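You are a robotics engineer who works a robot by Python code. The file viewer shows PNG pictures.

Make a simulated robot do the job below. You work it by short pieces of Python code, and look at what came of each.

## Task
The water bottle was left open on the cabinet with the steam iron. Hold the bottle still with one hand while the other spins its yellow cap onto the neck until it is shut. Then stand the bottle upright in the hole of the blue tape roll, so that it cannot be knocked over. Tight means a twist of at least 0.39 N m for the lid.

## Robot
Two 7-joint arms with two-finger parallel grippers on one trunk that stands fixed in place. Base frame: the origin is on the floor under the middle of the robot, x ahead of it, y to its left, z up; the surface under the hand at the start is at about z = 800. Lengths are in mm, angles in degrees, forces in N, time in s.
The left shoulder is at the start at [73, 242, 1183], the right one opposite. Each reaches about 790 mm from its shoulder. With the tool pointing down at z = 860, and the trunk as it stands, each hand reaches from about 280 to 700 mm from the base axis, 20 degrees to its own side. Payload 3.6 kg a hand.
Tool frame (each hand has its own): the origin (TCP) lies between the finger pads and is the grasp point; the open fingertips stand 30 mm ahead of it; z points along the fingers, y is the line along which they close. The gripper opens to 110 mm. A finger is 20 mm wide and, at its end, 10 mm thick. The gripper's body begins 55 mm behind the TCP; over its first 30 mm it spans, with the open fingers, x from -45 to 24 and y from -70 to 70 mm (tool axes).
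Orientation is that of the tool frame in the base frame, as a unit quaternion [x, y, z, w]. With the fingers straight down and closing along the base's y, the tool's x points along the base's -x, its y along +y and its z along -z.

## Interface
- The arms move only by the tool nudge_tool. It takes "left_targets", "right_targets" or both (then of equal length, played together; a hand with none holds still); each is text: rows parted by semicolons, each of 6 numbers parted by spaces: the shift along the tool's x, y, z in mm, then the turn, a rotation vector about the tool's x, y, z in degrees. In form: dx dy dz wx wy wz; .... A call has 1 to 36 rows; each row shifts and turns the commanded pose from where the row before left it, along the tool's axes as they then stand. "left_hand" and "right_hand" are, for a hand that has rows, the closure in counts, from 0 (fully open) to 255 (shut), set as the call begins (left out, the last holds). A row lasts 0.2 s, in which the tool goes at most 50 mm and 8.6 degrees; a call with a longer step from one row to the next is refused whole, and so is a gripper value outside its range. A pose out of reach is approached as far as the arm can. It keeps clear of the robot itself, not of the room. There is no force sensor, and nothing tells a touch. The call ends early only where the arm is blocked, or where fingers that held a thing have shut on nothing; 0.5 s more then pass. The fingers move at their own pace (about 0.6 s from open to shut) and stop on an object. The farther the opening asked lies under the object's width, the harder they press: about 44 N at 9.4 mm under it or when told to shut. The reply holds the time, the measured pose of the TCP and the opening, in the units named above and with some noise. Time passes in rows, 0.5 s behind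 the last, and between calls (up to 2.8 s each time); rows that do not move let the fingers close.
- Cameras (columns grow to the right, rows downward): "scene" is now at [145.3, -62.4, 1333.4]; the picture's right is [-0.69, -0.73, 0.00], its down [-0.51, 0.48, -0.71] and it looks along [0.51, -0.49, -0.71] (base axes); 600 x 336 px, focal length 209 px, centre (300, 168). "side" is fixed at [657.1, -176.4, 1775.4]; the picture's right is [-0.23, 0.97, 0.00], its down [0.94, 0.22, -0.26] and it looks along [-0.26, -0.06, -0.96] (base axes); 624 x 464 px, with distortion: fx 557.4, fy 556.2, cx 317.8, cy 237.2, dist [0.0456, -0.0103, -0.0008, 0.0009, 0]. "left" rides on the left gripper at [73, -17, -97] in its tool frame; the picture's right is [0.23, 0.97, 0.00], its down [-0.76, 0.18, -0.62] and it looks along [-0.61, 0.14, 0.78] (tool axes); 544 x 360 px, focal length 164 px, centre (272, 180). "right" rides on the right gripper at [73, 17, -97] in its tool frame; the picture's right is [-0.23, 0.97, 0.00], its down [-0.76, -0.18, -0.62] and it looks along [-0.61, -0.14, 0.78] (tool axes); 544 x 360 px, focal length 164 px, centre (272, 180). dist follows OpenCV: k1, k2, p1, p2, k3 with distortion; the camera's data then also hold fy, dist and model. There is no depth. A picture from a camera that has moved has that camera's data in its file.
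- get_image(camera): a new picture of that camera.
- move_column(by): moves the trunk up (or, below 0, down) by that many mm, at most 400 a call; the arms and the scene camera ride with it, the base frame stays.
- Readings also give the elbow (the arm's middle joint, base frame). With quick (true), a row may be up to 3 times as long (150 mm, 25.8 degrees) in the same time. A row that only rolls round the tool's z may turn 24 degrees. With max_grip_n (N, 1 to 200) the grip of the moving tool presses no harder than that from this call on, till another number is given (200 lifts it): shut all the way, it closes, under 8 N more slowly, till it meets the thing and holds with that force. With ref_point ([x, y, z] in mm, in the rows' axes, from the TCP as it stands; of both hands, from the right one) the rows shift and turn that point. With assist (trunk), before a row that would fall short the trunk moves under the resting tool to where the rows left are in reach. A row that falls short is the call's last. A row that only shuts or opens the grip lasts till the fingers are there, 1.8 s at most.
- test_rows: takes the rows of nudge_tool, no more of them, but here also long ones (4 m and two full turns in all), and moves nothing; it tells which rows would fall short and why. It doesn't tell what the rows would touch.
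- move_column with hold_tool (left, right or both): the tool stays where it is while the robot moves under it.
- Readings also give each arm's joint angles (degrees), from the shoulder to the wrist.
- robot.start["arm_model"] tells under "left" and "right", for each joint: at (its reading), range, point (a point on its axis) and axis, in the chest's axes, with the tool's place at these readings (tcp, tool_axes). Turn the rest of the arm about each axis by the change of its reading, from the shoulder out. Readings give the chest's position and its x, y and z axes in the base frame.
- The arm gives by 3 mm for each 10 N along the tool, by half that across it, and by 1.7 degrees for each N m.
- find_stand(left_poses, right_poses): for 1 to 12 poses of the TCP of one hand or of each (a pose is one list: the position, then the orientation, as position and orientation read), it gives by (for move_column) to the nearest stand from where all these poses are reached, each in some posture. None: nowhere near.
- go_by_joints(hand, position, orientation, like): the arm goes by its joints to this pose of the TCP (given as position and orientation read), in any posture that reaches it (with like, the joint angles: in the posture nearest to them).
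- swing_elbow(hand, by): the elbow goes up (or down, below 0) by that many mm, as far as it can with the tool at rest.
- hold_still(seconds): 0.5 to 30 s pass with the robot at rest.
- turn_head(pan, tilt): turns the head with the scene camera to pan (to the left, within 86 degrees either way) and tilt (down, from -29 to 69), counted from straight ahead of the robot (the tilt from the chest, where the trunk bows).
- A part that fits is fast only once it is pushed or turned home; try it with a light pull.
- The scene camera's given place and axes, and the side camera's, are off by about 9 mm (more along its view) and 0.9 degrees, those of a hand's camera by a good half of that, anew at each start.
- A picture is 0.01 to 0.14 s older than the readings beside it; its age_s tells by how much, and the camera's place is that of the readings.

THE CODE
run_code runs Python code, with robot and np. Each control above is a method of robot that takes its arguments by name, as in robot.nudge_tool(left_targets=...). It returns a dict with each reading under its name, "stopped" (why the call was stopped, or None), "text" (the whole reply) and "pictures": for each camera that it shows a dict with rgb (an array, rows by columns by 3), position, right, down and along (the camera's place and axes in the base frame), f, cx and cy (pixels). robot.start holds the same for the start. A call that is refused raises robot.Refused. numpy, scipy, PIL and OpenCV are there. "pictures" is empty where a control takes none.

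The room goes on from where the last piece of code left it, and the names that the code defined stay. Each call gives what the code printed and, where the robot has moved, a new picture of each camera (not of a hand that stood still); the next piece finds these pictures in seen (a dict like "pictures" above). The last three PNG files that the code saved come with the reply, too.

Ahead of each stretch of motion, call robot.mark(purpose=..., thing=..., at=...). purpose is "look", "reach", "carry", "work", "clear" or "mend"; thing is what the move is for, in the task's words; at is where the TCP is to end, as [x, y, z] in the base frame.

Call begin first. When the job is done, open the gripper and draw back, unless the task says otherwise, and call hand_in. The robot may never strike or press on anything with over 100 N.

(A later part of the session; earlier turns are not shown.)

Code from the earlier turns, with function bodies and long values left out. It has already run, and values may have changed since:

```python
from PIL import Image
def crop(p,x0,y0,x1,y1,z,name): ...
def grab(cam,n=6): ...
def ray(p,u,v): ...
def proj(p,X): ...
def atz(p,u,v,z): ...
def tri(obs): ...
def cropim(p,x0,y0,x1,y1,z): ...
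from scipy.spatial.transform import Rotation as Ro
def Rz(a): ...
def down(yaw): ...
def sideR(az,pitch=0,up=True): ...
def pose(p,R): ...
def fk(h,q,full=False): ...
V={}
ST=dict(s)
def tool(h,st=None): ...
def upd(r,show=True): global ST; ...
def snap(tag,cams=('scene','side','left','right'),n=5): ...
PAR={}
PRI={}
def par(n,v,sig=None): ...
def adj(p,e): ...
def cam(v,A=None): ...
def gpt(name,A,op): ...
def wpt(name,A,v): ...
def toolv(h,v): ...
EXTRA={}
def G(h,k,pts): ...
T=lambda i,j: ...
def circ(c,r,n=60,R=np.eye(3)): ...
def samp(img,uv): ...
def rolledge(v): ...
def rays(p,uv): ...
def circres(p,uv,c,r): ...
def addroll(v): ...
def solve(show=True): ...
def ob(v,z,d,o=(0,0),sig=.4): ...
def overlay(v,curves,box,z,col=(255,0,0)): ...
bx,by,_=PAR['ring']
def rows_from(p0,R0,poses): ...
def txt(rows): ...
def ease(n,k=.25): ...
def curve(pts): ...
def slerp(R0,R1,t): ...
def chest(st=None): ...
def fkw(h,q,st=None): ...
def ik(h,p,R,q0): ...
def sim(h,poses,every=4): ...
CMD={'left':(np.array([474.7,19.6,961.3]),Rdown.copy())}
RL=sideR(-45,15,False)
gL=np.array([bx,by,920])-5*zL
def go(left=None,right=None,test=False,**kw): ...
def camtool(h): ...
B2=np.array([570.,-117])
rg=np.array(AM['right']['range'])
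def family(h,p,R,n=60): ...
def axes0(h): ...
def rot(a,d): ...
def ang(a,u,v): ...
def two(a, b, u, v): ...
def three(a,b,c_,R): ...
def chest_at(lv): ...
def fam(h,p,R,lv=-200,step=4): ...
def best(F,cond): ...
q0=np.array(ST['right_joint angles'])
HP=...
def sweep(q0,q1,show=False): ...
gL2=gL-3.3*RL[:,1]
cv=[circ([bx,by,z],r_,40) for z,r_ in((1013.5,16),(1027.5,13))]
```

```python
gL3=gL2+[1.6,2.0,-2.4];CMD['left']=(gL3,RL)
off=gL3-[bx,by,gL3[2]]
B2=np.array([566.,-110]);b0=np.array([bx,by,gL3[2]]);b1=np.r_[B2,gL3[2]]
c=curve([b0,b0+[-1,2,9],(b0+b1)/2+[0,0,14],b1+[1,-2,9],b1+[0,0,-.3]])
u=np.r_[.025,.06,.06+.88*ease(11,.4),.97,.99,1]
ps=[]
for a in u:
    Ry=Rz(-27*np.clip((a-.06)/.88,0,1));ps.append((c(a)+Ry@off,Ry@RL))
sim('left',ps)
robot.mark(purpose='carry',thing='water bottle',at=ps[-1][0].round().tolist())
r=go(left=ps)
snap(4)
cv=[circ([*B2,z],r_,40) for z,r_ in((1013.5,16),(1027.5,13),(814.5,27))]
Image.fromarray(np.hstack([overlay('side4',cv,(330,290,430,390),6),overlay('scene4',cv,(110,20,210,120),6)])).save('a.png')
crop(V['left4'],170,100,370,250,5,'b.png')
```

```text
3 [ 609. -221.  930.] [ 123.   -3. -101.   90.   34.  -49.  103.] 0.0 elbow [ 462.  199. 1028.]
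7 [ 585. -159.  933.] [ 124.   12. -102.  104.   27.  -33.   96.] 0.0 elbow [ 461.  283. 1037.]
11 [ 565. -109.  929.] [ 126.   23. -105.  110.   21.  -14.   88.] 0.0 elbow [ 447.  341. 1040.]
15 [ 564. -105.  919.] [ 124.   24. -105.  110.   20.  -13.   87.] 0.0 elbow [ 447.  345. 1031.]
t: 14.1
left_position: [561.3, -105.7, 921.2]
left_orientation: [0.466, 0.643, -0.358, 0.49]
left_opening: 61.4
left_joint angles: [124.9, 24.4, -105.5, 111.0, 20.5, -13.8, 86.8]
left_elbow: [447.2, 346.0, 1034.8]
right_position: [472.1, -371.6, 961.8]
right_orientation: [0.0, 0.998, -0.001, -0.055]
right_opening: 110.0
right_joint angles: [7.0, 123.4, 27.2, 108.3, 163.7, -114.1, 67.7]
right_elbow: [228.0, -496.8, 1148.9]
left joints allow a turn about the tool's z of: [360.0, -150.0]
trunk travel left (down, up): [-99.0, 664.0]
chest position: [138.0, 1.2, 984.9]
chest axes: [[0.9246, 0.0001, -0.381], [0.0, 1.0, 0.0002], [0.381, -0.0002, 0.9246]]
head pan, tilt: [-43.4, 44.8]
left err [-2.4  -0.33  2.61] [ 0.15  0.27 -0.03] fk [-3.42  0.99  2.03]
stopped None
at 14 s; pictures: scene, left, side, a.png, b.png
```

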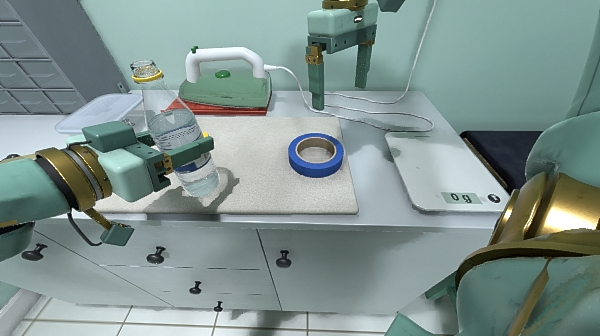

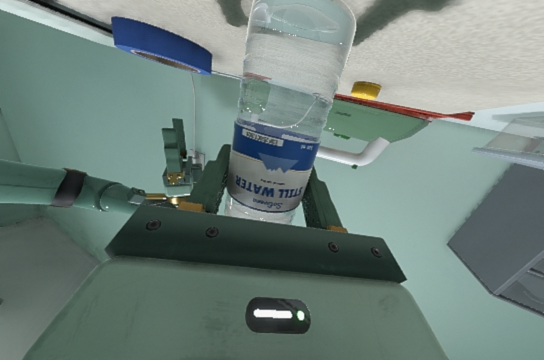

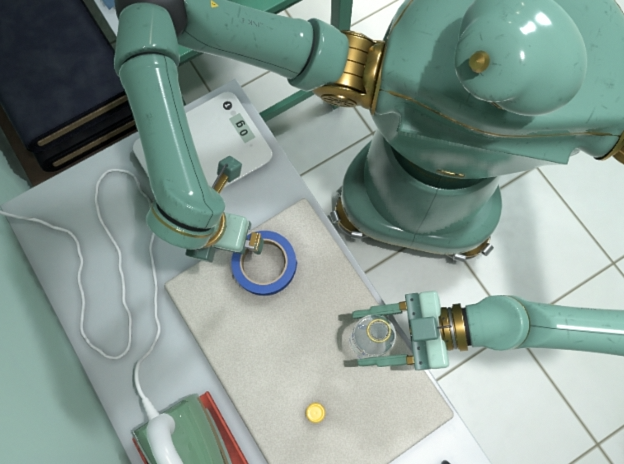

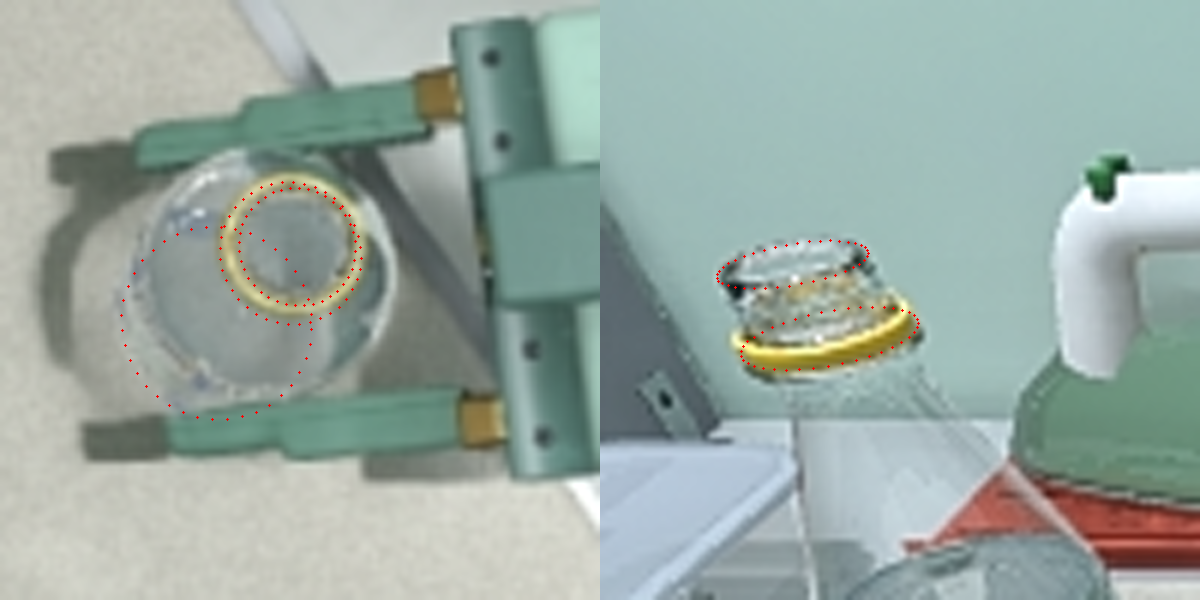

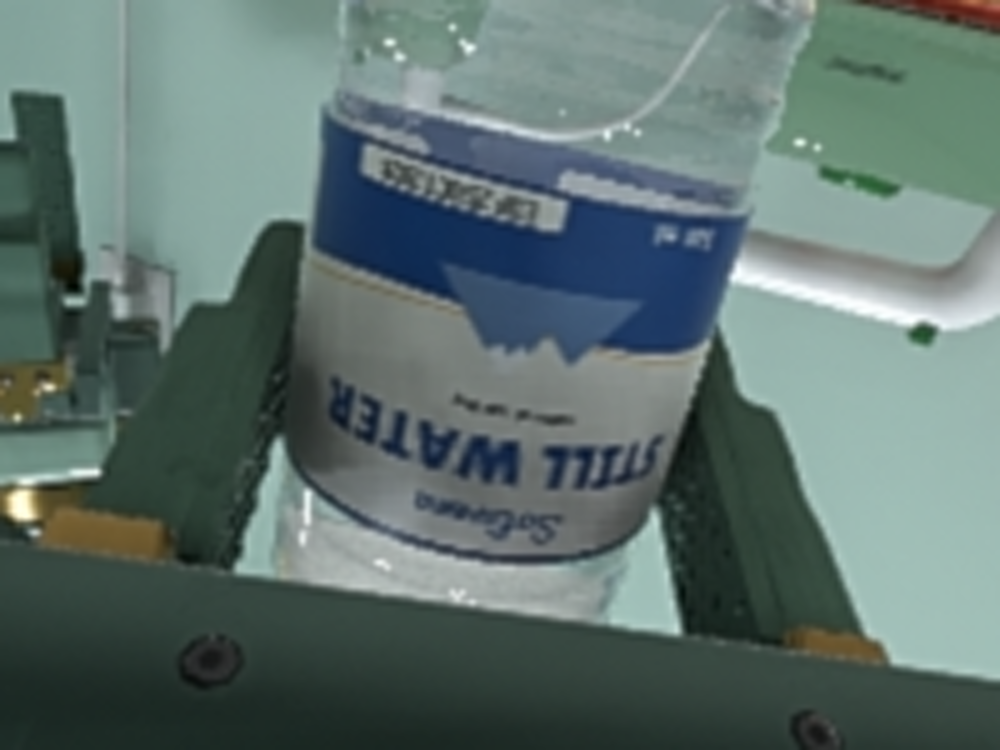

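```python
print(tri([(cam('side4'),330+292/6,290+243/6),(cam('scene4'),110+226/6,20+335/6)]),toolv('left','left4')[0])
from scipy.optimize import minimize
q0=np.array(ST['right_joint angles'])
def legs(qs,n=9):
    out=[]
    for a,b in zip(qs[:-1],qs[1:]):
        for t in np.linspace(0,1,n)[:-1]:out.append(fkw('right',a+(b-a)*t))
    out.append(fkw('right',qs[-1]));return out
pE=np.array([610.,-290,975])
F=fam('right',pE,down(-135),-200,4);F=[f for f in F if f[1][1]<90 and f[1][5]>0]
qE=max(F,key=lambda f:f[0])[1];print(qE)
def cost(qm):
    Ls=legs([q0,qm,qE]);p=np.array([l[0] for l in Ls]);w=np.array([l[2][5] for l in Ls]);H=np.array([l[0]+HP@l[1].T for l in Ls])
    c=np.sum(np.diff(p,axis=0)**2)/20+np.sum(np.diff(w,axis=0)**2)/60+.003*(np.sum((qm-q0)**2)+np.sum((qm-qE)**2))
    c+=np.sum(np.maximum(0,955-p[:,2])**2)+np.sum(np.maximum(0,915-H[...,2].min(1))**2)
    c+=np.sum(np.maximum(0,140-(([464,-810]-H[...,:2])@[.724,-.69]).min(1))**2)+np.sum(np.maximum(0,110-np.linalg.norm(H[...,:2]-B2,axis=2).min(1))**2)
    return c
res=[]
for g in([80,85,-40,125,30,0,0],[60,90,-20,115,130,0,60],[100,80,-60,125,-60,0,0]):
    o=minimize(cost,g,method='L-BFGS-B',bounds=[(a+12,b-12) for a,b in rg],options=dict(maxiter=40,eps=.01));res.append((o.fun,o.x));print(o.fun,o.x)
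qM=min(res,key=lambda r:r[0])[1]
print(sweep(q0,qM,True));print(sweep(qM,qE,True))
```

```text
(array([ 564. , -109.7, 1014.7]), [0.6, 0.6]) [ 560.86 -104.91  921.6 ]
[ 138.26   44.13  -95.91   80.87 -122.1   132.68  -55.79]
1839.535958249331 [ 69.17 112.28 -32.1  132.    57.22 -10.11 -98.76]
1839.5358481724847 [ 69.16 112.28 -32.09 132.    57.22 -10.11 -98.72]
1839.5359237352886 [ 69.17 112.28 -32.1  132.    57.22 -10.12 -98.77]
    0.0 [ 470. -371.  962.] [-0.11 -0.   -0.99] wrist [ 491. -370. 1151.] elbow [ 229. -493. 1147.] low 932.0
    0.1 [ 485. -386.  961.] [ 0.05 -0.03 -1.  ] wrist [ 475. -381. 1151.] elbow [ 211. -498. 1147.] low 929.0
    0.2 [ 501. -402.  963.] [ 0.22 -0.05 -0.97] wrist [ 460. -392. 1149.] elbow [ 193. -503. 1144.] low 926.0
    0.3 [ 517. -415.  970.] [ 0.38 -0.07 -0.92] wrist [ 445. -401. 1145.] elbow [ 175. -508. 1139.] low 924.0
    0.4 [ 533. -426.  981.] [ 0.54 -0.08 -0.84] wrist [ 430. -410. 1140.] elbow [ 159. -512. 1133.] low 925.0
    0.5 [ 546. -431.  995.] [ 0.68 -0.08 -0.73] wrist [ 416. -416. 1133.] elbow [ 145. -517. 1125.] low 930.0
    0.6 [ 556. -430. 1012.] [ 0.8  -0.04 -0.6 ] wrist [ 403. -422. 1125.] elbow [ 132. -521. 1115.] low 942.0
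    0.7 [ 561. -422. 1030.] [ 0.89  0.02 -0.46] wrist [ 392. -425. 1117.] elbow [ 120. -525. 1104.] low 961.0
    0.8 [ 561. -406. 1049.] [ 0.95  0.1  -0.31] wrist [ 381. -426. 1107.] elbow [ 111. -528. 1092.] low 987.0
    0.9 [ 554. -384. 1066.] [ 0.96  0.22 -0.17] wrist [ 372. -426. 1098.] elbow [ 103. -532. 1080.] low 997.0
    1.0 [ 541. -357. 1080.] [ 0.93  0.35 -0.05] wrist [ 363. -424. 1088.] elbow [  97. -535. 1067.] low 1015.0
[ 83. 961. 924. 139. 180.]
    0.0 [ 541. -357. 1080.] [ 0.93  0.35 -0.05] wrist [ 363. -424. 1088.] elbow [  97. -535. 1067.] low 1015.0
    0.1 [ 546. -349. 1109.] [0.86 0.5  0.15] wrist [ 383. -443. 1080.] elbow [ 116. -546. 1035.] low 1029.0
    0.2 [ 544. -331. 1119.] [0.72 0.65 0.25] wrist [ 408. -454. 1071.] elbow [ 143. -552. 1009.] low 1035.0
    0.3 [ 542. -305. 1111.] [0.55 0.8  0.25] wrist [ 437. -457. 1064.] elbow [ 175. -553.  990.] low 1033.0
    0.4 [ 541. -276. 1087.] [0.38 0.91 0.13] wrist [ 469. -450. 1062.] elbow [ 210. -549.  979.] low 1024.0
    0.5 [ 544. -251. 1051.] [ 0.23  0.97 -0.07] wrist [ 502. -436. 1064.] elbow [ 246. -540.  977.] low 1006.0
    0.6 [ 552. -235. 1011.] [ 0.1   0.94 -0.32] wrist [ 533. -414. 1073.] elbow [ 282. -527.  984.] low 979.0
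    0.7 [ 564. -233.  976.] [ 0.02  0.81 -0.59] wrist [ 561. -387. 1088.] elbow [ 314. -510.  999.] low 947.0
    0.8 [ 580. -245.  954.] [-0.02  0.58 -0.81] wrist [ 584. -356. 1108.] elbow [ 342. -489. 1021.] low 915.0
    0.9 [ 597. -266.  952.] [-0.02  0.3  -0.95] wrist [ 601. -323. 1134.] elbow [ 363. -464. 1049.] low 913.0
    1.0 [ 611. -289.  974.] [-0.  0. -1.] wrist [ 612. -289. 1164.] elbow [ 377. -437. 1082.] low 944.0
[ 83. 950. 910. 180. 110.]
at 14 s; pictures: none, as the robot has not moved
```

```python
B2=np.array([564.,-109.7])
pE=np.array([595.,-315,985])
F=fam('right',pE,down(-135),-200,4);F=[f for f in F if f[1][1]<90 and f[1][5]>0]
qE=max(F,key=lambda f:f[0])[1];print(qE)
HP=np.vstack([HP,[0,0,30]])
def cost(qm):
    Ls=legs([q0,qm,qE]);p=np.array([l[0] for l in Ls]);w=np.array([l[2][5] for l in Ls]);H=np.array([l[0]+HP@l[1].T for l in Ls])
    c=np.sum(np.diff(p,axis=0)**2)/20+np.sum(np.diff(w,axis=0)**2)/60+.006*(np.sum((qm-q0)**2)+np.sum((qm-qE)**2))
    c+=np.sum(np.maximum(0,955-p[:,2])**2)+np.sum(np.maximum(0,915-H[...,2].min(1))**2)
    c+=np.sum(np.maximum(0,135-(([464,-810]-H[...,:2])@[.724,-.69]).min(1))**2)+np.sum(np.maximum(0,135-np.linalg.norm(H[...,:2]-B2,axis=2).min(1))**2)
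    return c
o=minimize(cost,qM,method='L-BFGS-B',bounds=[(a+14,b-14) for a,b in rg],options=dict(maxiter=60,eps=.01));qM=o.x;print(qM)
print(sweep(q0,qM,True));print(sweep(qM,qE,True))
print('iron handle',tri([(cam('scene4'),261,69),(cam('side4'),160,426)]))
```

```text
[ 139.92   48.21  -95.57   83.07 -124.65  136.52  -59.93]
[ 55.92 120.22 -23.56 130.    59.08  -7.75 -59.27]
    0.0 [ 470. -371.  962.] [-0.11 -0.   -0.99] wrist [ 491. -370. 1151.] elbow [ 229. -493. 1147.] low 932.0
    0.1 [ 487. -383.  960.] [ 0.04 -0.03 -1.  ] wrist [ 479. -377. 1150.] elbow [ 215. -496. 1149.] low 928.0
    0.2 [ 505. -395.  962.] [ 0.2  -0.06 -0.98] wrist [ 467. -384. 1147.] elbow [ 201. -498. 1150.] low 925.0
    0.3 [ 523. -407.  968.] [ 0.36 -0.09 -0.93] wrist [ 454. -390. 1144.] elbow [ 187. -500. 1150.] low 925.0
    0.4 [ 540. -417.  978.] [ 0.52 -0.1  -0.85] wrist [ 442. -397. 1140.] elbow [ 172. -503. 1148.] low 928.0
    0.5 [ 554. -422.  993.] [ 0.65 -0.1  -0.75] wrist [ 429. -403. 1135.] elbow [ 159. -505. 1145.] low 934.0
    0.6 [ 564. -422. 1009.] [ 0.77 -0.07 -0.63] wrist [ 417. -409. 1129.] elbow [ 145. -507. 1141.] low 943.0
    0.7 [ 569. -417. 1027.] [ 0.86 -0.02 -0.5 ] wrist [ 405. -414. 1123.] elbow [ 132. -509. 1136.] low 957.0
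    0.8 [ 569. -405. 1044.] [ 0.92  0.07 -0.38] wrist [ 393. -418. 1115.] elbow [ 120. -512. 1130.] low 973.0
    0.9 [ 562. -388. 1058.] [ 0.95  0.18 -0.26] wrist [ 382. -421. 1108.] elbow [ 108. -514. 1123.] low 991.0
    1.0 [ 549. -366. 1069.] [ 0.94  0.3  -0.16] wrist [ 371. -423. 1099.] elbow [  97. -516. 1115.] low 996.0
[ 74. 960. 925. 131. 194.]
    0.0 [ 549. -366. 1069.] [ 0.94  0.3  -0.16] wrist [ 371. -423. 1099.] elbow [  97. -516. 1115.] low 996.0
    0.1 [ 549. -366. 1100.] [0.89 0.45 0.05] wrist [ 380. -452. 1090.] elbow [ 102. -533. 1075.] low 1012.0
    0.2 [ 542. -356. 1110.] [0.77 0.61 0.17] wrist [ 396. -472. 1078.] elbow [ 118. -545. 1039.] low 1013.0
    0.3 [ 536. -337. 1101.] [0.62 0.77 0.18] wrist [ 419. -482. 1066.] elbow [ 144. -552. 1009.] low 1006.0
    0.4 [ 533. -312. 1076.] [0.45 0.89 0.09] wrist [ 448. -481. 1059.] elbow [ 177. -553.  988.] low 994.0
    0.5 [ 534. -288. 1040.] [ 0.28  0.96 -0.09] wrist [ 481. -470. 1058.] elbow [ 214. -548.  978.] low 976.0
    0.6 [ 540. -272. 1002.] [ 0.14  0.93 -0.34] wrist [ 514. -449. 1066.] elbow [ 253. -538.  979.] low 956.0
    0.7 [ 551. -268.  970.] [ 0.04  0.81 -0.59] wrist [ 544. -421. 1082.] elbow [ 289. -523.  991.] low 930.0
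    0.8 [ 566. -277.  952.] [-0.02  0.58 -0.81] wrist [ 570. -388. 1106.] elbow [ 321. -504. 1014.] low 908.0
    0.9 [ 583. -294.  956.] [-0.02  0.3  -0.95] wrist [ 587. -351. 1137.] elbow [ 346. -481. 1044.] low 915.0
    1.0 [ 596. -314.  984.] [-0.  0. -1.] wrist [ 597. -314. 1174.] elbow [ 361. -454. 1081.] low 954.0
[ 70. 951. 908. 174. 133.]
iron handle (array([ 760.1, -392.6,  900.8]), [1.9, 1.9])
at 14 s; pictures: none, as the robot has not moved
```

```python
def gj(q):
    p,R,_=fkw('right',q)
    return upd(robot.go_by_joints(hand='right',position=p.tolist(),orientation=Ro.from_matrix(R).as_quat().tolist(),like=[float(x) for x in q]))
robot.mark(purpose='reach',thing='yellow cap',at=[694,-169,847])
r=gj(qM)
q1=np.array(ST['right_joint angles']);a=sweep(q1,qE,True);print(q1-qM,a)
if a[0]<110 and a[2]>885 and a[3]>100 and a[4]>105 and r['stopped'] is None:
    r=upd(robot.go_by_joints(hand='right',position=pE.tolist(),orientation=Ro.from_matrix(down(-135)).as_quat().tolist(),like=[float(x) for x in qE]))
snap(5)
```

```text
t: 17.5
left_position: [561.3, -105.7, 921.3]
left_orientation: [0.466, 0.644, -0.357, 0.491]
left_opening: 61.4
left_joint angles: [124.7, 24.4, -105.5, 110.9, 20.4, -13.7, 86.7]
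left_elbow: [445.3, 345.2, 1034.3]
right_position: [549.0, -364.6, 1069.7]
right_orientation: [0.717, -0.258, 0.512, -0.397]
right_opening: 110.0
right_joint angles: [55.1, 120.9, -23.1, 130.2, 55.5, -7.3, -55.3]
right_elbow: [95.3, -514.4, 1122.8]
trunk travel left (down, up): [-99.0, 664.0]
chest position: [137.6, 1.3, 985.5]
chest axes: [[0.925, 0.0001, -0.3801], [0.0, 1.0, 0.0001], [0.3801, -0.0001, 0.925]]
head pan, tilt: [-43.4, 44.8]
    0.0 [ 549. -364. 1070.] [ 0.94  0.3  -0.16] wrist [ 370. -422. 1100.] elbow [  97. -514. 1119.] low 996.0
    0.1 [ 547. -364. 1099.] [0.89 0.46 0.04] wrist [ 379. -451. 1091.] elbow [ 101. -532. 1079.] low 1012.0
    0.2 [ 541. -355. 1107.] [0.77 0.62 0.15] wrist [ 394. -472. 1079.] elbow [ 116. -545. 1042.] low 1012.0
    0.3 [ 535. -336. 1096.] [0.62 0.77 0.15] wrist [ 417. -483. 1067.] elbow [ 142. -552. 1011.] low 1004.0
    0.4 [ 533. -313. 1071.] [0.45 0.89 0.06] wrist [ 447. -482. 1059.] elbow [ 175. -553.  990.] low 991.0
    0.5 [ 535. -291. 1036.] [ 0.29  0.95 -0.12] wrist [ 479. -471. 1058.] elbow [ 212. -548.  979.] low 972.0
    0.6 [ 541. -275.  998.] [ 0.15  0.92 -0.36] wrist [ 513. -450. 1066.] elbow [ 251. -539.  979.] low 953.0
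    0.7 [ 552. -271.  967.] [ 0.05  0.8  -0.6 ] wrist [ 543. -422. 1082.] elbow [ 288. -524.  991.] low 927.0
    0.8 [ 567. -279.  951.] [-0.01  0.58 -0.82] wrist [ 569. -388. 1106.] elbow [ 320. -504. 1014.] low 908.0
    0.9 [ 583. -295.  956.] [-0.02  0.3  -0.96] wrist [ 587. -352. 1138.] elbow [ 345. -481. 1045.] low 916.0
    1.0 [ 596. -314.  985.] [-0.  0. -1.] wrist [ 596. -314. 1175.] elbow [ 360. -454. 1082.] low 955.0
[-0.82  0.68  0.46  0.2  -3.58  0.45  3.97] [ 66. 951. 908. 174. 135.]
t: 21.5
left_position: [562.2, -105.8, 920.8]
left_orientation: [0.466, 0.644, -0.358, 0.49]
left_opening: 61.4
left_joint angles: [124.8, 24.4, -105.5, 110.7, 20.5, -13.6, 86.7]
left_elbow: [445.3, 345.2, 1034.3]
right_position: [596.1, -315.5, 985.0]
right_orientation: [0.924, 0.382, 0.0, 0.001]
right_opening: 110.0
right_joint angles: [140.1, 48.4, -95.6, 83.5, -124.5, 136.4, -59.5]
right_elbow: [359.2, -456.7, 1084.8]
trunk travel left (down, up): [-99.0, 664.0]
chest position: [137.8, 1.3, 985.6]
chest axes: [[0.9249, 0.0, -0.3801], [0.0, 1.0, 0.0001], [0.3801, -0.0001, 0.9249]]
head pan, tilt: [-43.4, 44.8]
at 21 s; pictures: scene, right, side
```

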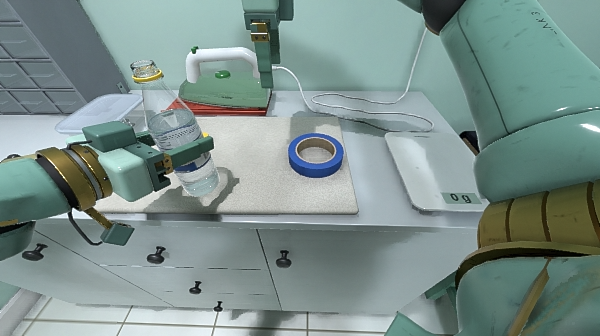

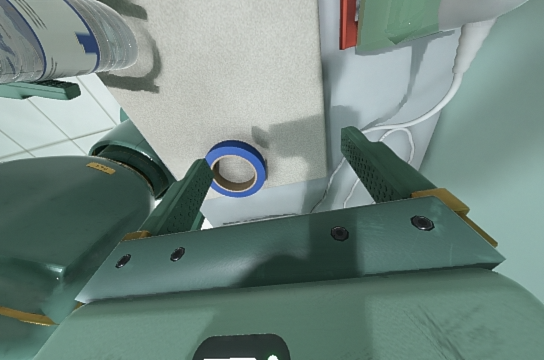

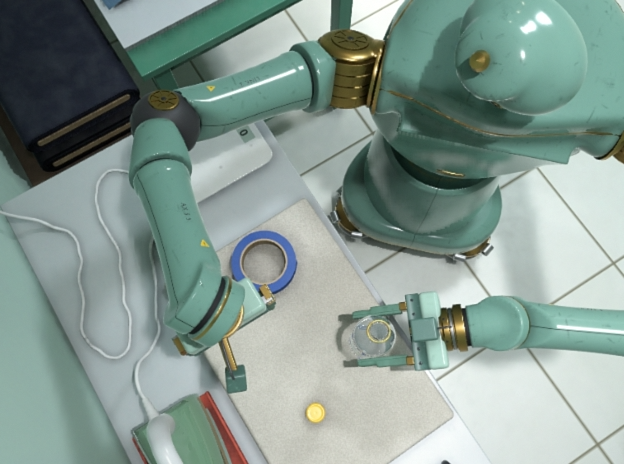

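```python
CMD['right']=(np.array([595.5,-315.2,985]),down(-135));CMD['left']=(np.array([561.5,-105.5,921.2]),CMD['left'][1])
cx,cy,cz=PAR['cap']
c=curve([CMD['right'][0],[655,-245,950],[cx-3,cy-8,900],[cx,cy,872]])
pr=[(c(a),down(-135-45*min(1,a*1.15))) for a in ease(12,.35)]
c2=curve([[cx,cy,847],[cx-3,cy,960],[640,-146,1068],[*B2,1075]])
pr2=pr[1::2]+[(c2(0),down(-180))]+[(c2(a),down(-180+165*a)) for a in ease(10)]+[(np.r_[B2,1050],down(-15-a)) for a in range(0,331,22)]
go(right=pr2,test=True);q=sim('right',pr2,2)
addroll('right5');ob('right5',1,dict(c_fr=(327,178.5)),sig=1);solve()
```

```text
TEST: every row is in reach
1 [ 635. -272.  965.] [ 134.   39.  -92.   75. -126.  134.  -43.] 0.0 elbow [ 398. -415. 1072.]
3 [ 682. -195.  921.] [ 124.   25.  -86.   62. -131.  129.  -16.] 0.0 elbow [ 444. -345. 1043.]
5 [ 694. -169.  872.] [ 118.   21.  -83.   60. -133.  125.   -5.] 0.0 elbow [ 456. -325. 1011.]
7 [ 694. -169.  861.] [ 117.   21.  -84.   60. -133.  123.  -10.] 0.0 elbow [ 456. -327. 1006.]
9 [ 692. -169.  930.] [ 127.   19.  -90.   55. -126.  127.  -51.] 0.0 elbow [ 450. -314. 1057.]
11 [ 680. -164. 1010.] [ 139.   14.  -99.   46. -120.  134. -100.] 0.0 elbow [ 435. -290. 1112.]
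13 [ 638. -145. 1068.] [ 148.   14. -103.   51. -114.  139. -138.] 0.0 elbow [ 411. -290. 1153.]
15 [ 579. -117. 1075.] [ 151.   20.  -98.   70. -109.  137. -157.] 0.0 elbow [ 395. -317. 1165.]
17 [ 564. -110. 1050.] [ 148.   22.  -95.   78. -108.  133. -155.] 0.0 elbow [ 401. -331. 1151.]
19 [ 564. -110. 1050.] [ 146.   22.  -91.   78. -113.  136. -112.] 0.0 elbow [ 407. -332. 1142.]
21 [ 564. -110. 1050.] [ 143.   22.  -86.   78. -120.  142.  -71.] 0.0 elbow [ 414. -332. 1131.]
23 [ 564. -110. 1050.] [ 139.   22.  -81.   78. -128.  148.  -30.] 0.0 elbow [ 421. -330. 1118.]
25 [ 564. -110. 1050.] [ 136.   21.  -75.   78. -140.  157.    7.] 0.0 elbow [ 429. -327. 1104.]
27 [ 564. -110. 1050.] [ 134.   21.  -72.   78. -148.  164.   46.] 0.0 elbow [ 433. -325. 1097.]
29 [ 564. -110. 1050.] [ 134.   21.  -72.   78. -148.  164.   90.] 0.0 elbow [ 433. -325. 1097.]
31 [ 564. -110. 1050.] [ 134.   21.  -72.   78. -148.  164.  134.] 0.0 elbow [ 433. -325. 1097.]
32 [ 564. -110. 1050.] [ 134.   21.  -72.   78. -148.  164.  156.] 0.0 elbow [ 433. -325. 1097.]
cost 64.32271992847238 551
  res right1 ('right', 't', 3) [-0.06 -1.58]
  res left1 ('left', 'r', 1) [1.12 0.42]
  res left1 ('left', 't', 1) [-0.01  1.66]
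{'rollscene0': 0.14, 'rollscene1': 0.14, 'rollside0': 0.13, 'rollleft0': 0.2, 'rollright0': 0.13, 'rollright1': 0.12, 'rollright5': 0.29}
m_scene [ 5.8   4.81  9.56 -0.19 -0.69  0.1 ] +- [0.99 0.98 1.04 0.13 0.13 0.11]
m_side [ 1.88 -0.28 -5.97  0.13  0.16  0.35] +- [1.45 1.83 2.51 0.1  0.08 0.12]
m_left [ 3.23 -4.03 -7.56 -0.38  0.23  0.17] +- [0.26 0.5  1.09 0.14 0.1  0.07]
m_right [ 0.9   1.66  9.81  0.29 -0.19  0.02] +- [0.24 0.47 1.04 0.15 0.1  0.07]
screw [ 22.57  25.26  46.01 -63.78] +- [0.58 0.16 0.25 0.94]
rail [ 21.89  55.13 -54.83 -73.89] +- [0.58 0.38 0.91 0.93]
tip [ 9.3  29.96  0.9 ] +- [0.2  0.49 0.39]
tile [335.67 385.7   45.09 399.75] +- [2.4  1.32 0.11 0.58]
roll [ 469.76 -312.77  839.68   41.66] +- [0.59 0.45 1.06 0.13]
ring [ 616.04 -232.27 1014.23] +- [0.85 0.59 1.12]
cap [ 692.73 -168.55  827.05] +- [1.13 0.75 1.51]
c_fr [ 542.3  -475.7   813.34] +- [1.07 1.35 2.02]
c_nr [ 330.11 -273.58  811.79] +- [0.93 1.02 2.26]
c_nl [644.16  55.15 811.09] +- [1.62 0.97 1.98]
cab [ 463.41 -810.55  801.56] +- [1.83 6.18 4.1 ]
at 21 s; pictures: scene, side
```

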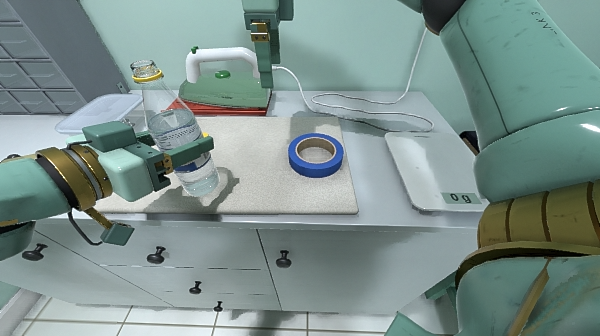

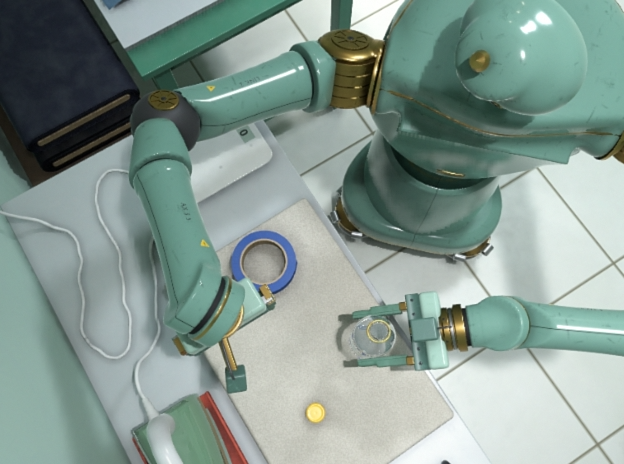

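```python
cx,cy,cz=PAR['cap']
c=curve([CMD['right'][0],[655,-245,950],[cx-3,cy-8,898],[cx,cy,868]])
pr=[(c(a),down(-135-45*min(1,a*1.15))) for a in ease(12,.35)]
pl=[(CMD['left'][0]-[0,0,2.0*a],CMD['left'][1]) for a in ease(12)]
robot.mark(purpose='reach',thing='yellow cap',at=[round(cx),round(cy),847])
r=go(left=pl,right=pr,right_hand=135)
snap(6)
cv=[circ([cx,cy,cz],15.5,30),circ([cx,cy,cz-12],15.5,30)]
Image.fromarray(overlay('right6',cv,(210,90,350,220),7)).save('a.png')
Image.fromarray(overlay('left6',cv,(320,65,410,155),10)).save('b.png')
```

```text
t: 24.1
left_position: [561.5, -107.8, 919.6]
left_orientation: [0.466, 0.643, -0.357, 0.492]
left_opening: 61.4
left_joint angles: [124.2, 24.3, -105.3, 110.6, 20.2, -13.9, 86.5]
left_elbow: [447.5, 344.6, 1032.5]
right_position: [692.9, -168.7, 867.3]
right_orientation: [1.0, 0.0, -0.002, 0.0]
right_opening: 51.6
right_joint angles: [118.1, 21.2, -84.5, 60.5, -131.8, 123.4, -3.2]
right_elbow: [456.2, -327.7, 1010.8]
left joints allow a turn about the tool's z of: [360.0, -150.0]
right joints allow a turn about the tool's z of: [190.0, -170.0]
trunk travel left (down, up): [-99.0, 664.0]
chest position: [137.7, 1.3, 985.7]
chest axes: [[0.925, 0.0001, -0.38], [0.0, 1.0, 0.0001], [0.38, -0.0001, 0.925]]
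head pan, tilt: [-43.4, 44.8]
left err [ 0.  -2.3  0.4] [0.12 0.07 0.11] fk [ 0.63  0.85 -0.04]
right err [ 0.17 -0.15 -0.7 ] [-0.    0.23 -0.  ] fk [-0.69  1.57  0.74]
stopped None
at 24 s; pictures: scene, right, side, a.png, b.png
```

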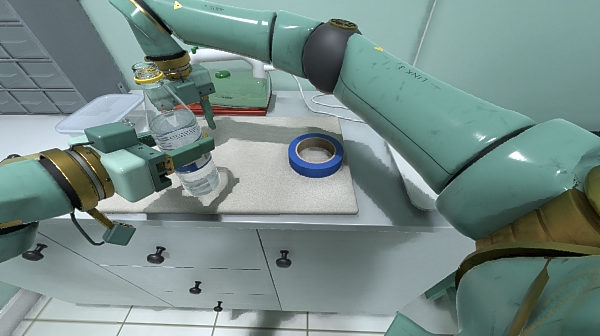

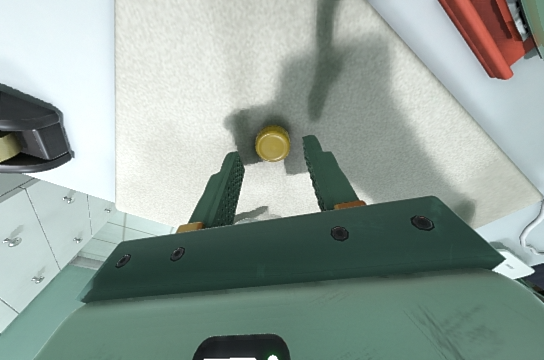

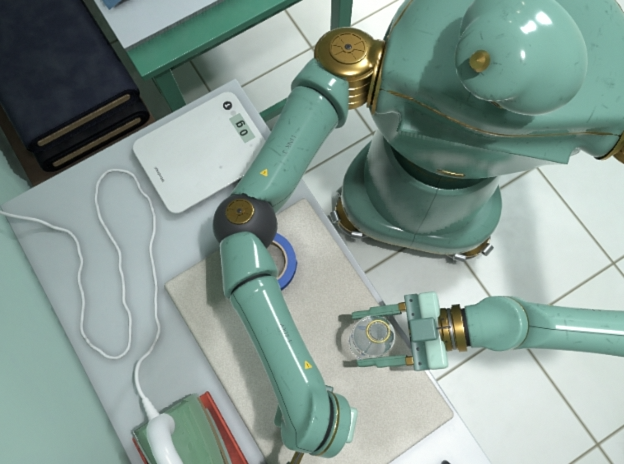

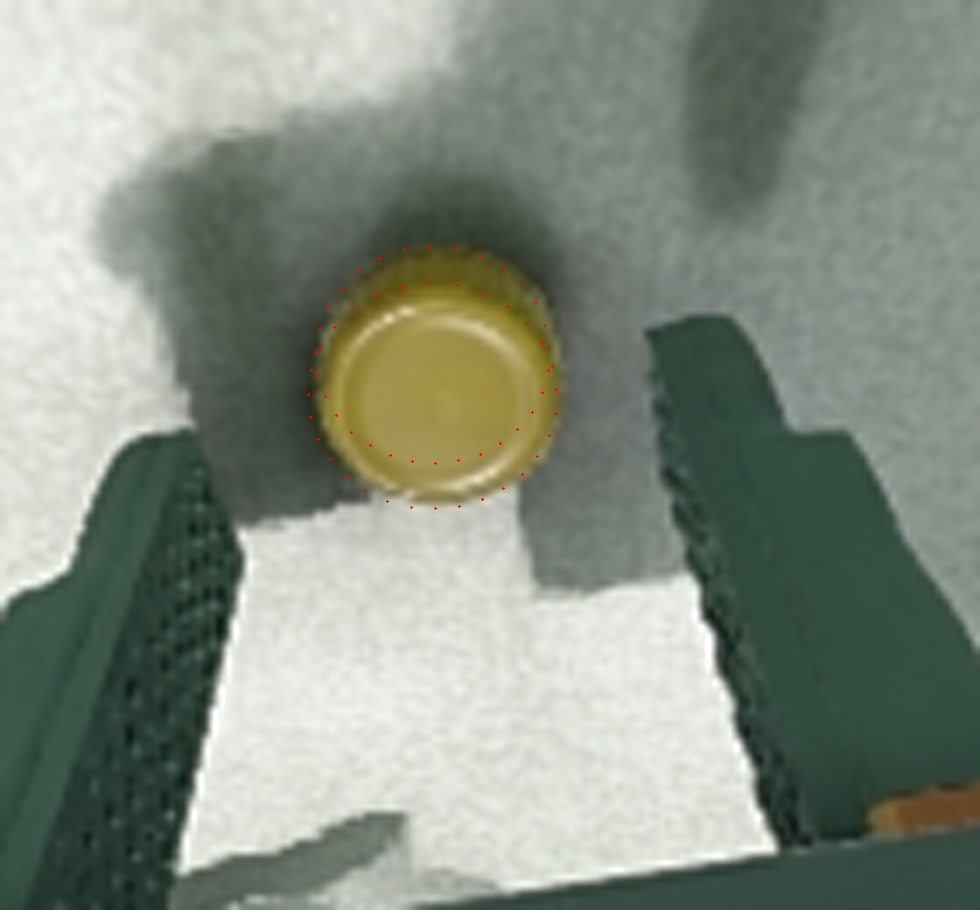

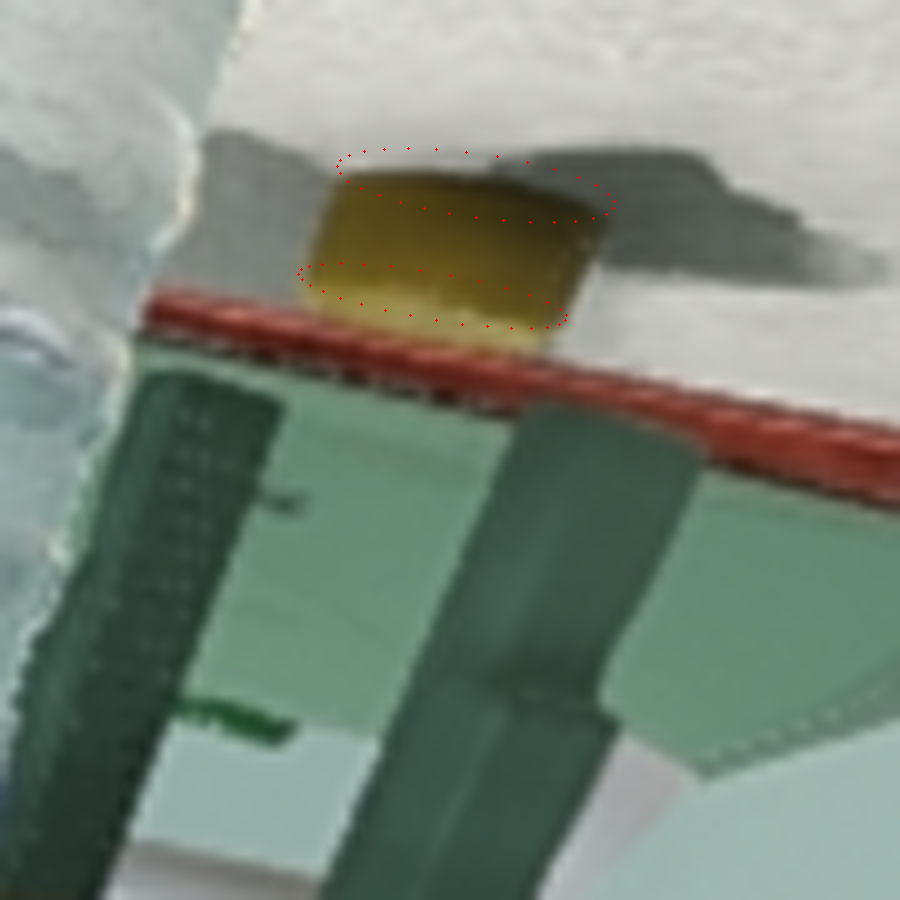

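```python
from scipy.spatial import ConvexHull
def yedge(v,c0,rmax,n=40,th=.12):
    im=V[v]['rgb'].astype(float);y=(im[...,0]-im[...,2])/(im.sum(2)+20);out=[]
    for a in np.linspace(0,2*np.pi,n,endpoint=False):
        t=np.arange(0,rmax,.1);uv=np.array(c0)+t[:,None]*[np.cos(a),np.sin(a)];g=samp(y,uv);i=np.argmax(g<th)
        if i<22 or i>len(t)-22:continue
        col=np.stack([samp(im[...,k],uv[i-18:i+19]) for k in range(3)],1);d=col[-1]-col[0];w=(col-col[0])@d/(d@d)
        out.append(uv[i-18+np.argmax(w>.5)])
    return np.array(out)
def capmodel(top,r,h,R=np.eye(3),ch=1.2):
    up=R[:,2];return np.vstack([circ(top,r-ch,48,R),circ(top-up*ch,r,48,R),circ(top-up*(h-.4),r,48,R),circ(top-up*h,r-.4,48,R)])
def silres(p,uv,X):
    e=ConvexHull(proj(p,X)).equations;return (uv@e[:,:2].T+e[:,2]).max(1)
par('capd',[15.5,12],3)
for v,rm in(('right6',28),('left6',24),('left2',42),('left3',42),('left4',24),('scene1',13),('side1',15)):
    ob(v,1,{});c0=proj(cam(v),PAR['cap']-[0,0,5])[0];uv=yedge(v,c0,rm)
    if v in('left6','left4'): uv=uv[uv[:,1]<c0[1]+4+.2*(uv[:,0]-c0[0])]
    EXTRA['cap'+v]=(v,lambda A,C,uv=uv,v=v:silres(C[v],uv,capmodel(A['cap'],*A['capd']))/.8);print(v,len(uv))
for n in PRI:
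    if n.startswith('v_'):PRI[n]=(PRI[n][0],np.array([1.]*3+[.15]*3))
VS=np.array([1.]*3+[.15]*3)
ob('right6',7,G('right','t',[(196,430),(245,560),(645,330),None]),(210,90),sig=.6)
solve()
def fingers(h,v,op=None):
    p,R=toolv(h,v);op=op or V[v]['st'][h+'_opening'];out=[]
    for sg in(-1,1):
        for x in(-10,10):
            for y in(0,10):
                out+= [[x,sg*(op/2+y),z] for z in np.arange(30,8,-2)]
    return p+np.array(out)@R.T
Image.fromarray(overlay('right6',[capmodel(PAR['cap'],*PAR['capd']),fingers('right','right6')],(210,90,350,220),7)).save('a.png')
Image.fromarray(overlay('left6',[capmodel(PAR['cap'],*PAR['capd']),fingers('right','left6')],(320,65,410,155),10)).save('b.png')
print({k:PAR[k] for k in('v_right6','v_left6','v_left4','v_left3','v_left2')},toolv('right','right6')[0])
```

```text
right6 40
left6 24
left2 40
left3 40
left4 24
scene1 40
side1 40
cost 202.41521555743074 837
  res right1 ('right', 't', 3) [-0.09 -1.3 ]
  res left1 ('left', 'r', 1) [1.15 0.43]
  res left1 ('left', 't', 1) [0.02 1.8 ]
{'rollscene0': 0.13, 'rollscene1': 0.12, 'rollside0': 0.13, 'rollleft0': 0.2, 'rollright0': 0.13, 'rollright1': 0.12, 'rollright5': 0.27, 'capright6': 4.26, 'capleft6': 0.15, 'capleft2': 0.34, 'capleft3': 0.23, 'capleft4': 0.17, 'capscene1': 0.18, 'capside1': 1.19}
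m_scene [ 6.07  4.78  8.9  -0.13 -0.7   0.12] +- [1.03 1.01 0.95 0.13 0.14 0.13]
m_side [ 2.63 -1.61 -6.8   0.08  0.12  0.36] +- [1.32 1.6  2.06 0.09 0.08 0.11]
m_left [ 3.39 -4.03 -8.48 -0.42  0.2   0.16] +- [0.25 0.48 0.58 0.14 0.1  0.07]
m_right [ 0.75  1.71  8.87  0.28 -0.17  0.02] +- [0.22 0.46 0.56 0.15 0.1  0.07]
screw [ 23.11  25.27  46.02 -64.55] +- [0.45 0.15 0.24 0.56]
rail [ 22.4   55.18 -55.57 -74.65] +- [0.47 0.35 0.58 0.55]
tip [ 9.4  29.79  1.11] +- [0.18 0.48 0.24]
tile [336.34 385.51  45.1  399.92] +- [2.18 1.34 0.1  0.53]
roll [ 469.53 -312.74  840.62   41.67] +- [0.51 0.44 0.74 0.13]
ring [ 615.59 -232.22 1015.24] +- [0.74 0.53 0.74]
cap [ 692.32 -168.29  828.91] +- [0.67 0.46 0.58]
c_fr [ 542.11 -475.72  814.33] +- [1.02 1.33 1.85]
c_nr [ 329.92 -273.56  812.63] +- [0.89 1.03 2.15]
c_nl [643.96  55.08 812.03] +- [1.47 0.94 1.81]
cab [ 463.34 -810.95  802.13] +- [1.89 6.3  4.11]
capd [15.2  12.74] +- [0.1  0.18]
{'v_right6': array([-0.42,  1.33, -0.8 , -0.06, -0.01,  0.01]), 'v_left6': array([-0.35, -0.41, -0.03,  0.03, -0.03, -0.03]), 'v_left4': array([-0.27, -0.83, -0.21,  0.07, -0.01, -0.04]), 'v_left3': array([ 0.27, -0.71, -0.2 ,  0.04,  0.02, -0.01]), 'v_left2': array([ 1.41, -0.33,  0.35,  0.03,  0.04,  0.03])} [ 692.32 -168.3   867.11]
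at 24 s; pictures: a.png, b.png
```

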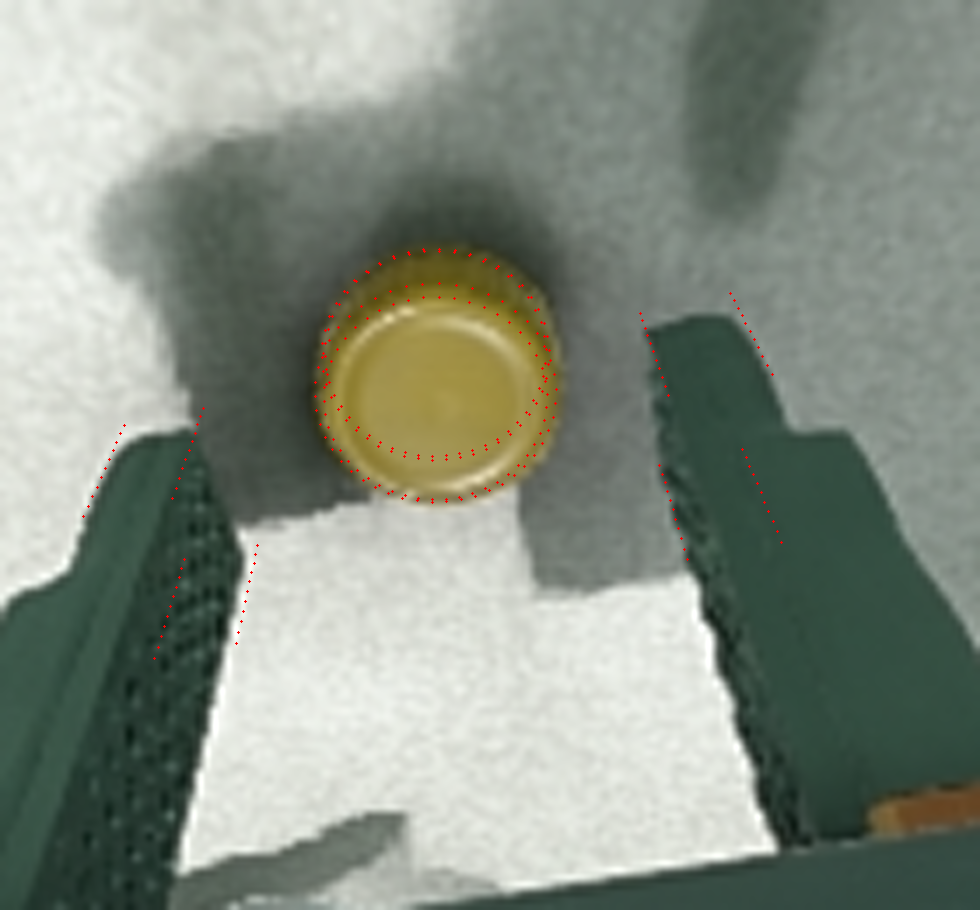

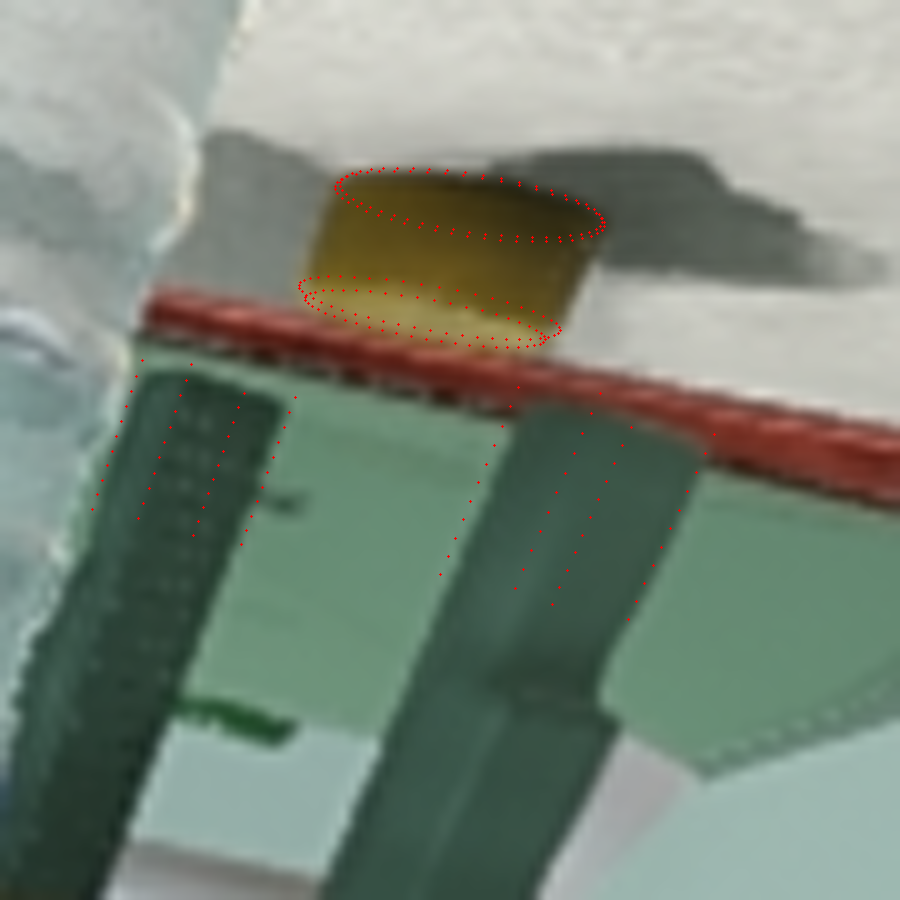

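```python
def yedge(v,c0,rmax,n=40,th=.12):
    im=V[v]['rgb'].astype(float);y=(im[...,0]-im[...,2])/(im.sum(2)+20);out=[]
    for a in np.linspace(0,2*np.pi,n,endpoint=False):
        t=np.arange(0,rmax,.1);uv=np.array(c0)+t[:,None]*[np.cos(a),np.sin(a)];g=samp(y,uv);i=len(t)-np.argmax(g[::-1]>th)
        if i<22 or i>len(t)-22:continue
        col=np.stack([samp(im[...,k],uv[i-18:i+19]) for k in range(3)],1);d=col[-1]-col[0];w=(col-col[0])@d/(d@d)
        out.append(uv[i-18+np.argmax(w>.5)])
    return np.array(out)
for v,rm in(('right6',28),('side1',15)):
    uv=yedge(v,proj(cam(v),PAR['cap']-[0,0,5])[0],rm)
    EXTRA['cap'+v]=(v,lambda A,C,uv=uv,v=v:silres(C[v],uv,capmodel(A['cap'],*A['capd']))/.6)
solve()
def truetool(h,v):
    c=cam(v);t=camtool(h);R=np.c_[c['right'],c['down'],c['along']]@np.c_[t['right'],t['down'],t['along']].T;return c['position']-R@t['position'],R
tp,tR=truetool('right','right6');d=PAR['cap']-tp;print(tp,d)
assert np.abs(d[:2]).max()<3 and -43<d[2]<-37
p0=CMD['right'][0];p1=p0+[d[0],d[1],d[2]-PAR['capd'][1]+32.6];print(p1-p0)
r=go(right=[(p0+(p1-p0)*a,down(-180)) for a in(.3,.62,.87,1)])
snap(7,('left','right'))
Image.fromarray(overlay('right7',[capmodel(PAR['cap'],*PAR['capd'])[::3],fingers('right','right7')],(210,90,350,220),7)).save('a.png')
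Image.fromarray(overlay('left7',[],(320,65,410,155),10)).save('b.png')
```

```text
cost 81.15649853051107 837
  res right1 ('right', 't', 3) [-0.08 -1.31]
  res left1 ('left', 'r', 1) [1.16 0.41]
  res left1 ('left', 't', 1) [0.04 1.77]
{'rollscene0': 0.12, 'rollscene1': 0.12, 'rollside0': 0.13, 'rollleft0': 0.2, 'rollright0': 0.14, 'rollright1': 0.12, 'rollright5': 0.28, 'capright6': 0.6, 'capleft6': 0.16, 'capleft2': 0.3, 'capleft3': 0.21, 'capleft4': 0.16, 'capscene1': 0.22, 'capside1': 0.33}
m_scene [ 5.98  5.    9.06 -0.09 -0.7   0.15] +- [1.03 1.01 0.94 0.13 0.14 0.13]
m_side [ 3.16 -2.02 -7.63  0.04  0.1   0.38] +- [1.3  1.6  2.02 0.09 0.08 0.11]
m_left [ 3.4  -4.08 -8.45 -0.46  0.19  0.16] +- [0.25 0.48 0.57 0.14 0.1  0.07]
m_right [ 0.78  1.69  8.91  0.27 -0.18  0.03] +- [0.22 0.47 0.55 0.15 0.1  0.07]
screw [ 23.09  25.28  46.03 -64.52] +- [0.45 0.15 0.24 0.56]
rail [ 22.38  55.18 -55.55 -74.62] +- [0.47 0.35 0.58 0.55]
tip [ 9.4  29.73  1.08] +- [0.18 0.48 0.24]
tile [337.52 385.46  45.09 400.01] +- [2.13 1.34 0.1  0.53]
roll [ 469.78 -312.74  840.68   41.67] +- [0.49 0.44 0.73 0.13]
ring [ 615.78 -232.23 1015.36] +- [0.71 0.52 0.73]
cap [ 693.   -168.62  829.01] +- [0.62 0.45 0.56]
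c_fr [ 542.36 -475.8   814.4 ] +- [1.01 1.33 1.85]
c_nr [ 330.18 -273.5   812.64] +- [0.89 1.03 2.14]
c_nl [644.48  55.11 812.03] +- [1.44 0.94 1.81]
cab [ 463.44 -810.91  802.26] +- [1.89 6.3  4.11]
capd [15.34 12.81] +- [0.09 0.18]
[ 691.97 -167.43  867.24] [  1.03  -1.19 -38.23]
[  1.03  -1.19 -18.44]
t: 25.2
left_position: [561.3, -107.8, 919.6]
left_orientation: [0.466, 0.643, -0.357, 0.492]
left_opening: 61.4
left_joint angles: [124.5, 24.3, -105.3, 110.7, 20.3, -13.9, 86.6]
left_elbow: [447.5, 342.8, 1035.4]
right_position: [694.2, -170.0, 848.4]
right_orientation: [1.0, 0.0, -0.002, 0.0]
right_opening: 51.6
right_joint angles: [115.3, 21.6, -82.5, 61.2, -134.0, 122.6, -2.8]
right_elbow: [454.2, -329.1, 996.9]
right joints allow a turn about the tool's z of: [190.0, -170.0]
trunk travel left (down, up): [-99.0, 664.0]
chest position: [137.5, -0.1, 985.3]
chest axes: [[0.9245, 0.0, -0.3811], [0.0, 1.0, 0.0001], [0.3811, -0.0001, 0.9245]]
head pan, tilt: [-43.4, 44.8]
right err [ 0.44 -0.25 -1.16] [-0.    0.23 -0.  ] fk [-0.9  -0.21  1.15]
stopped None
at 25 s; pictures: scene, right, side, a.png, b.png
```

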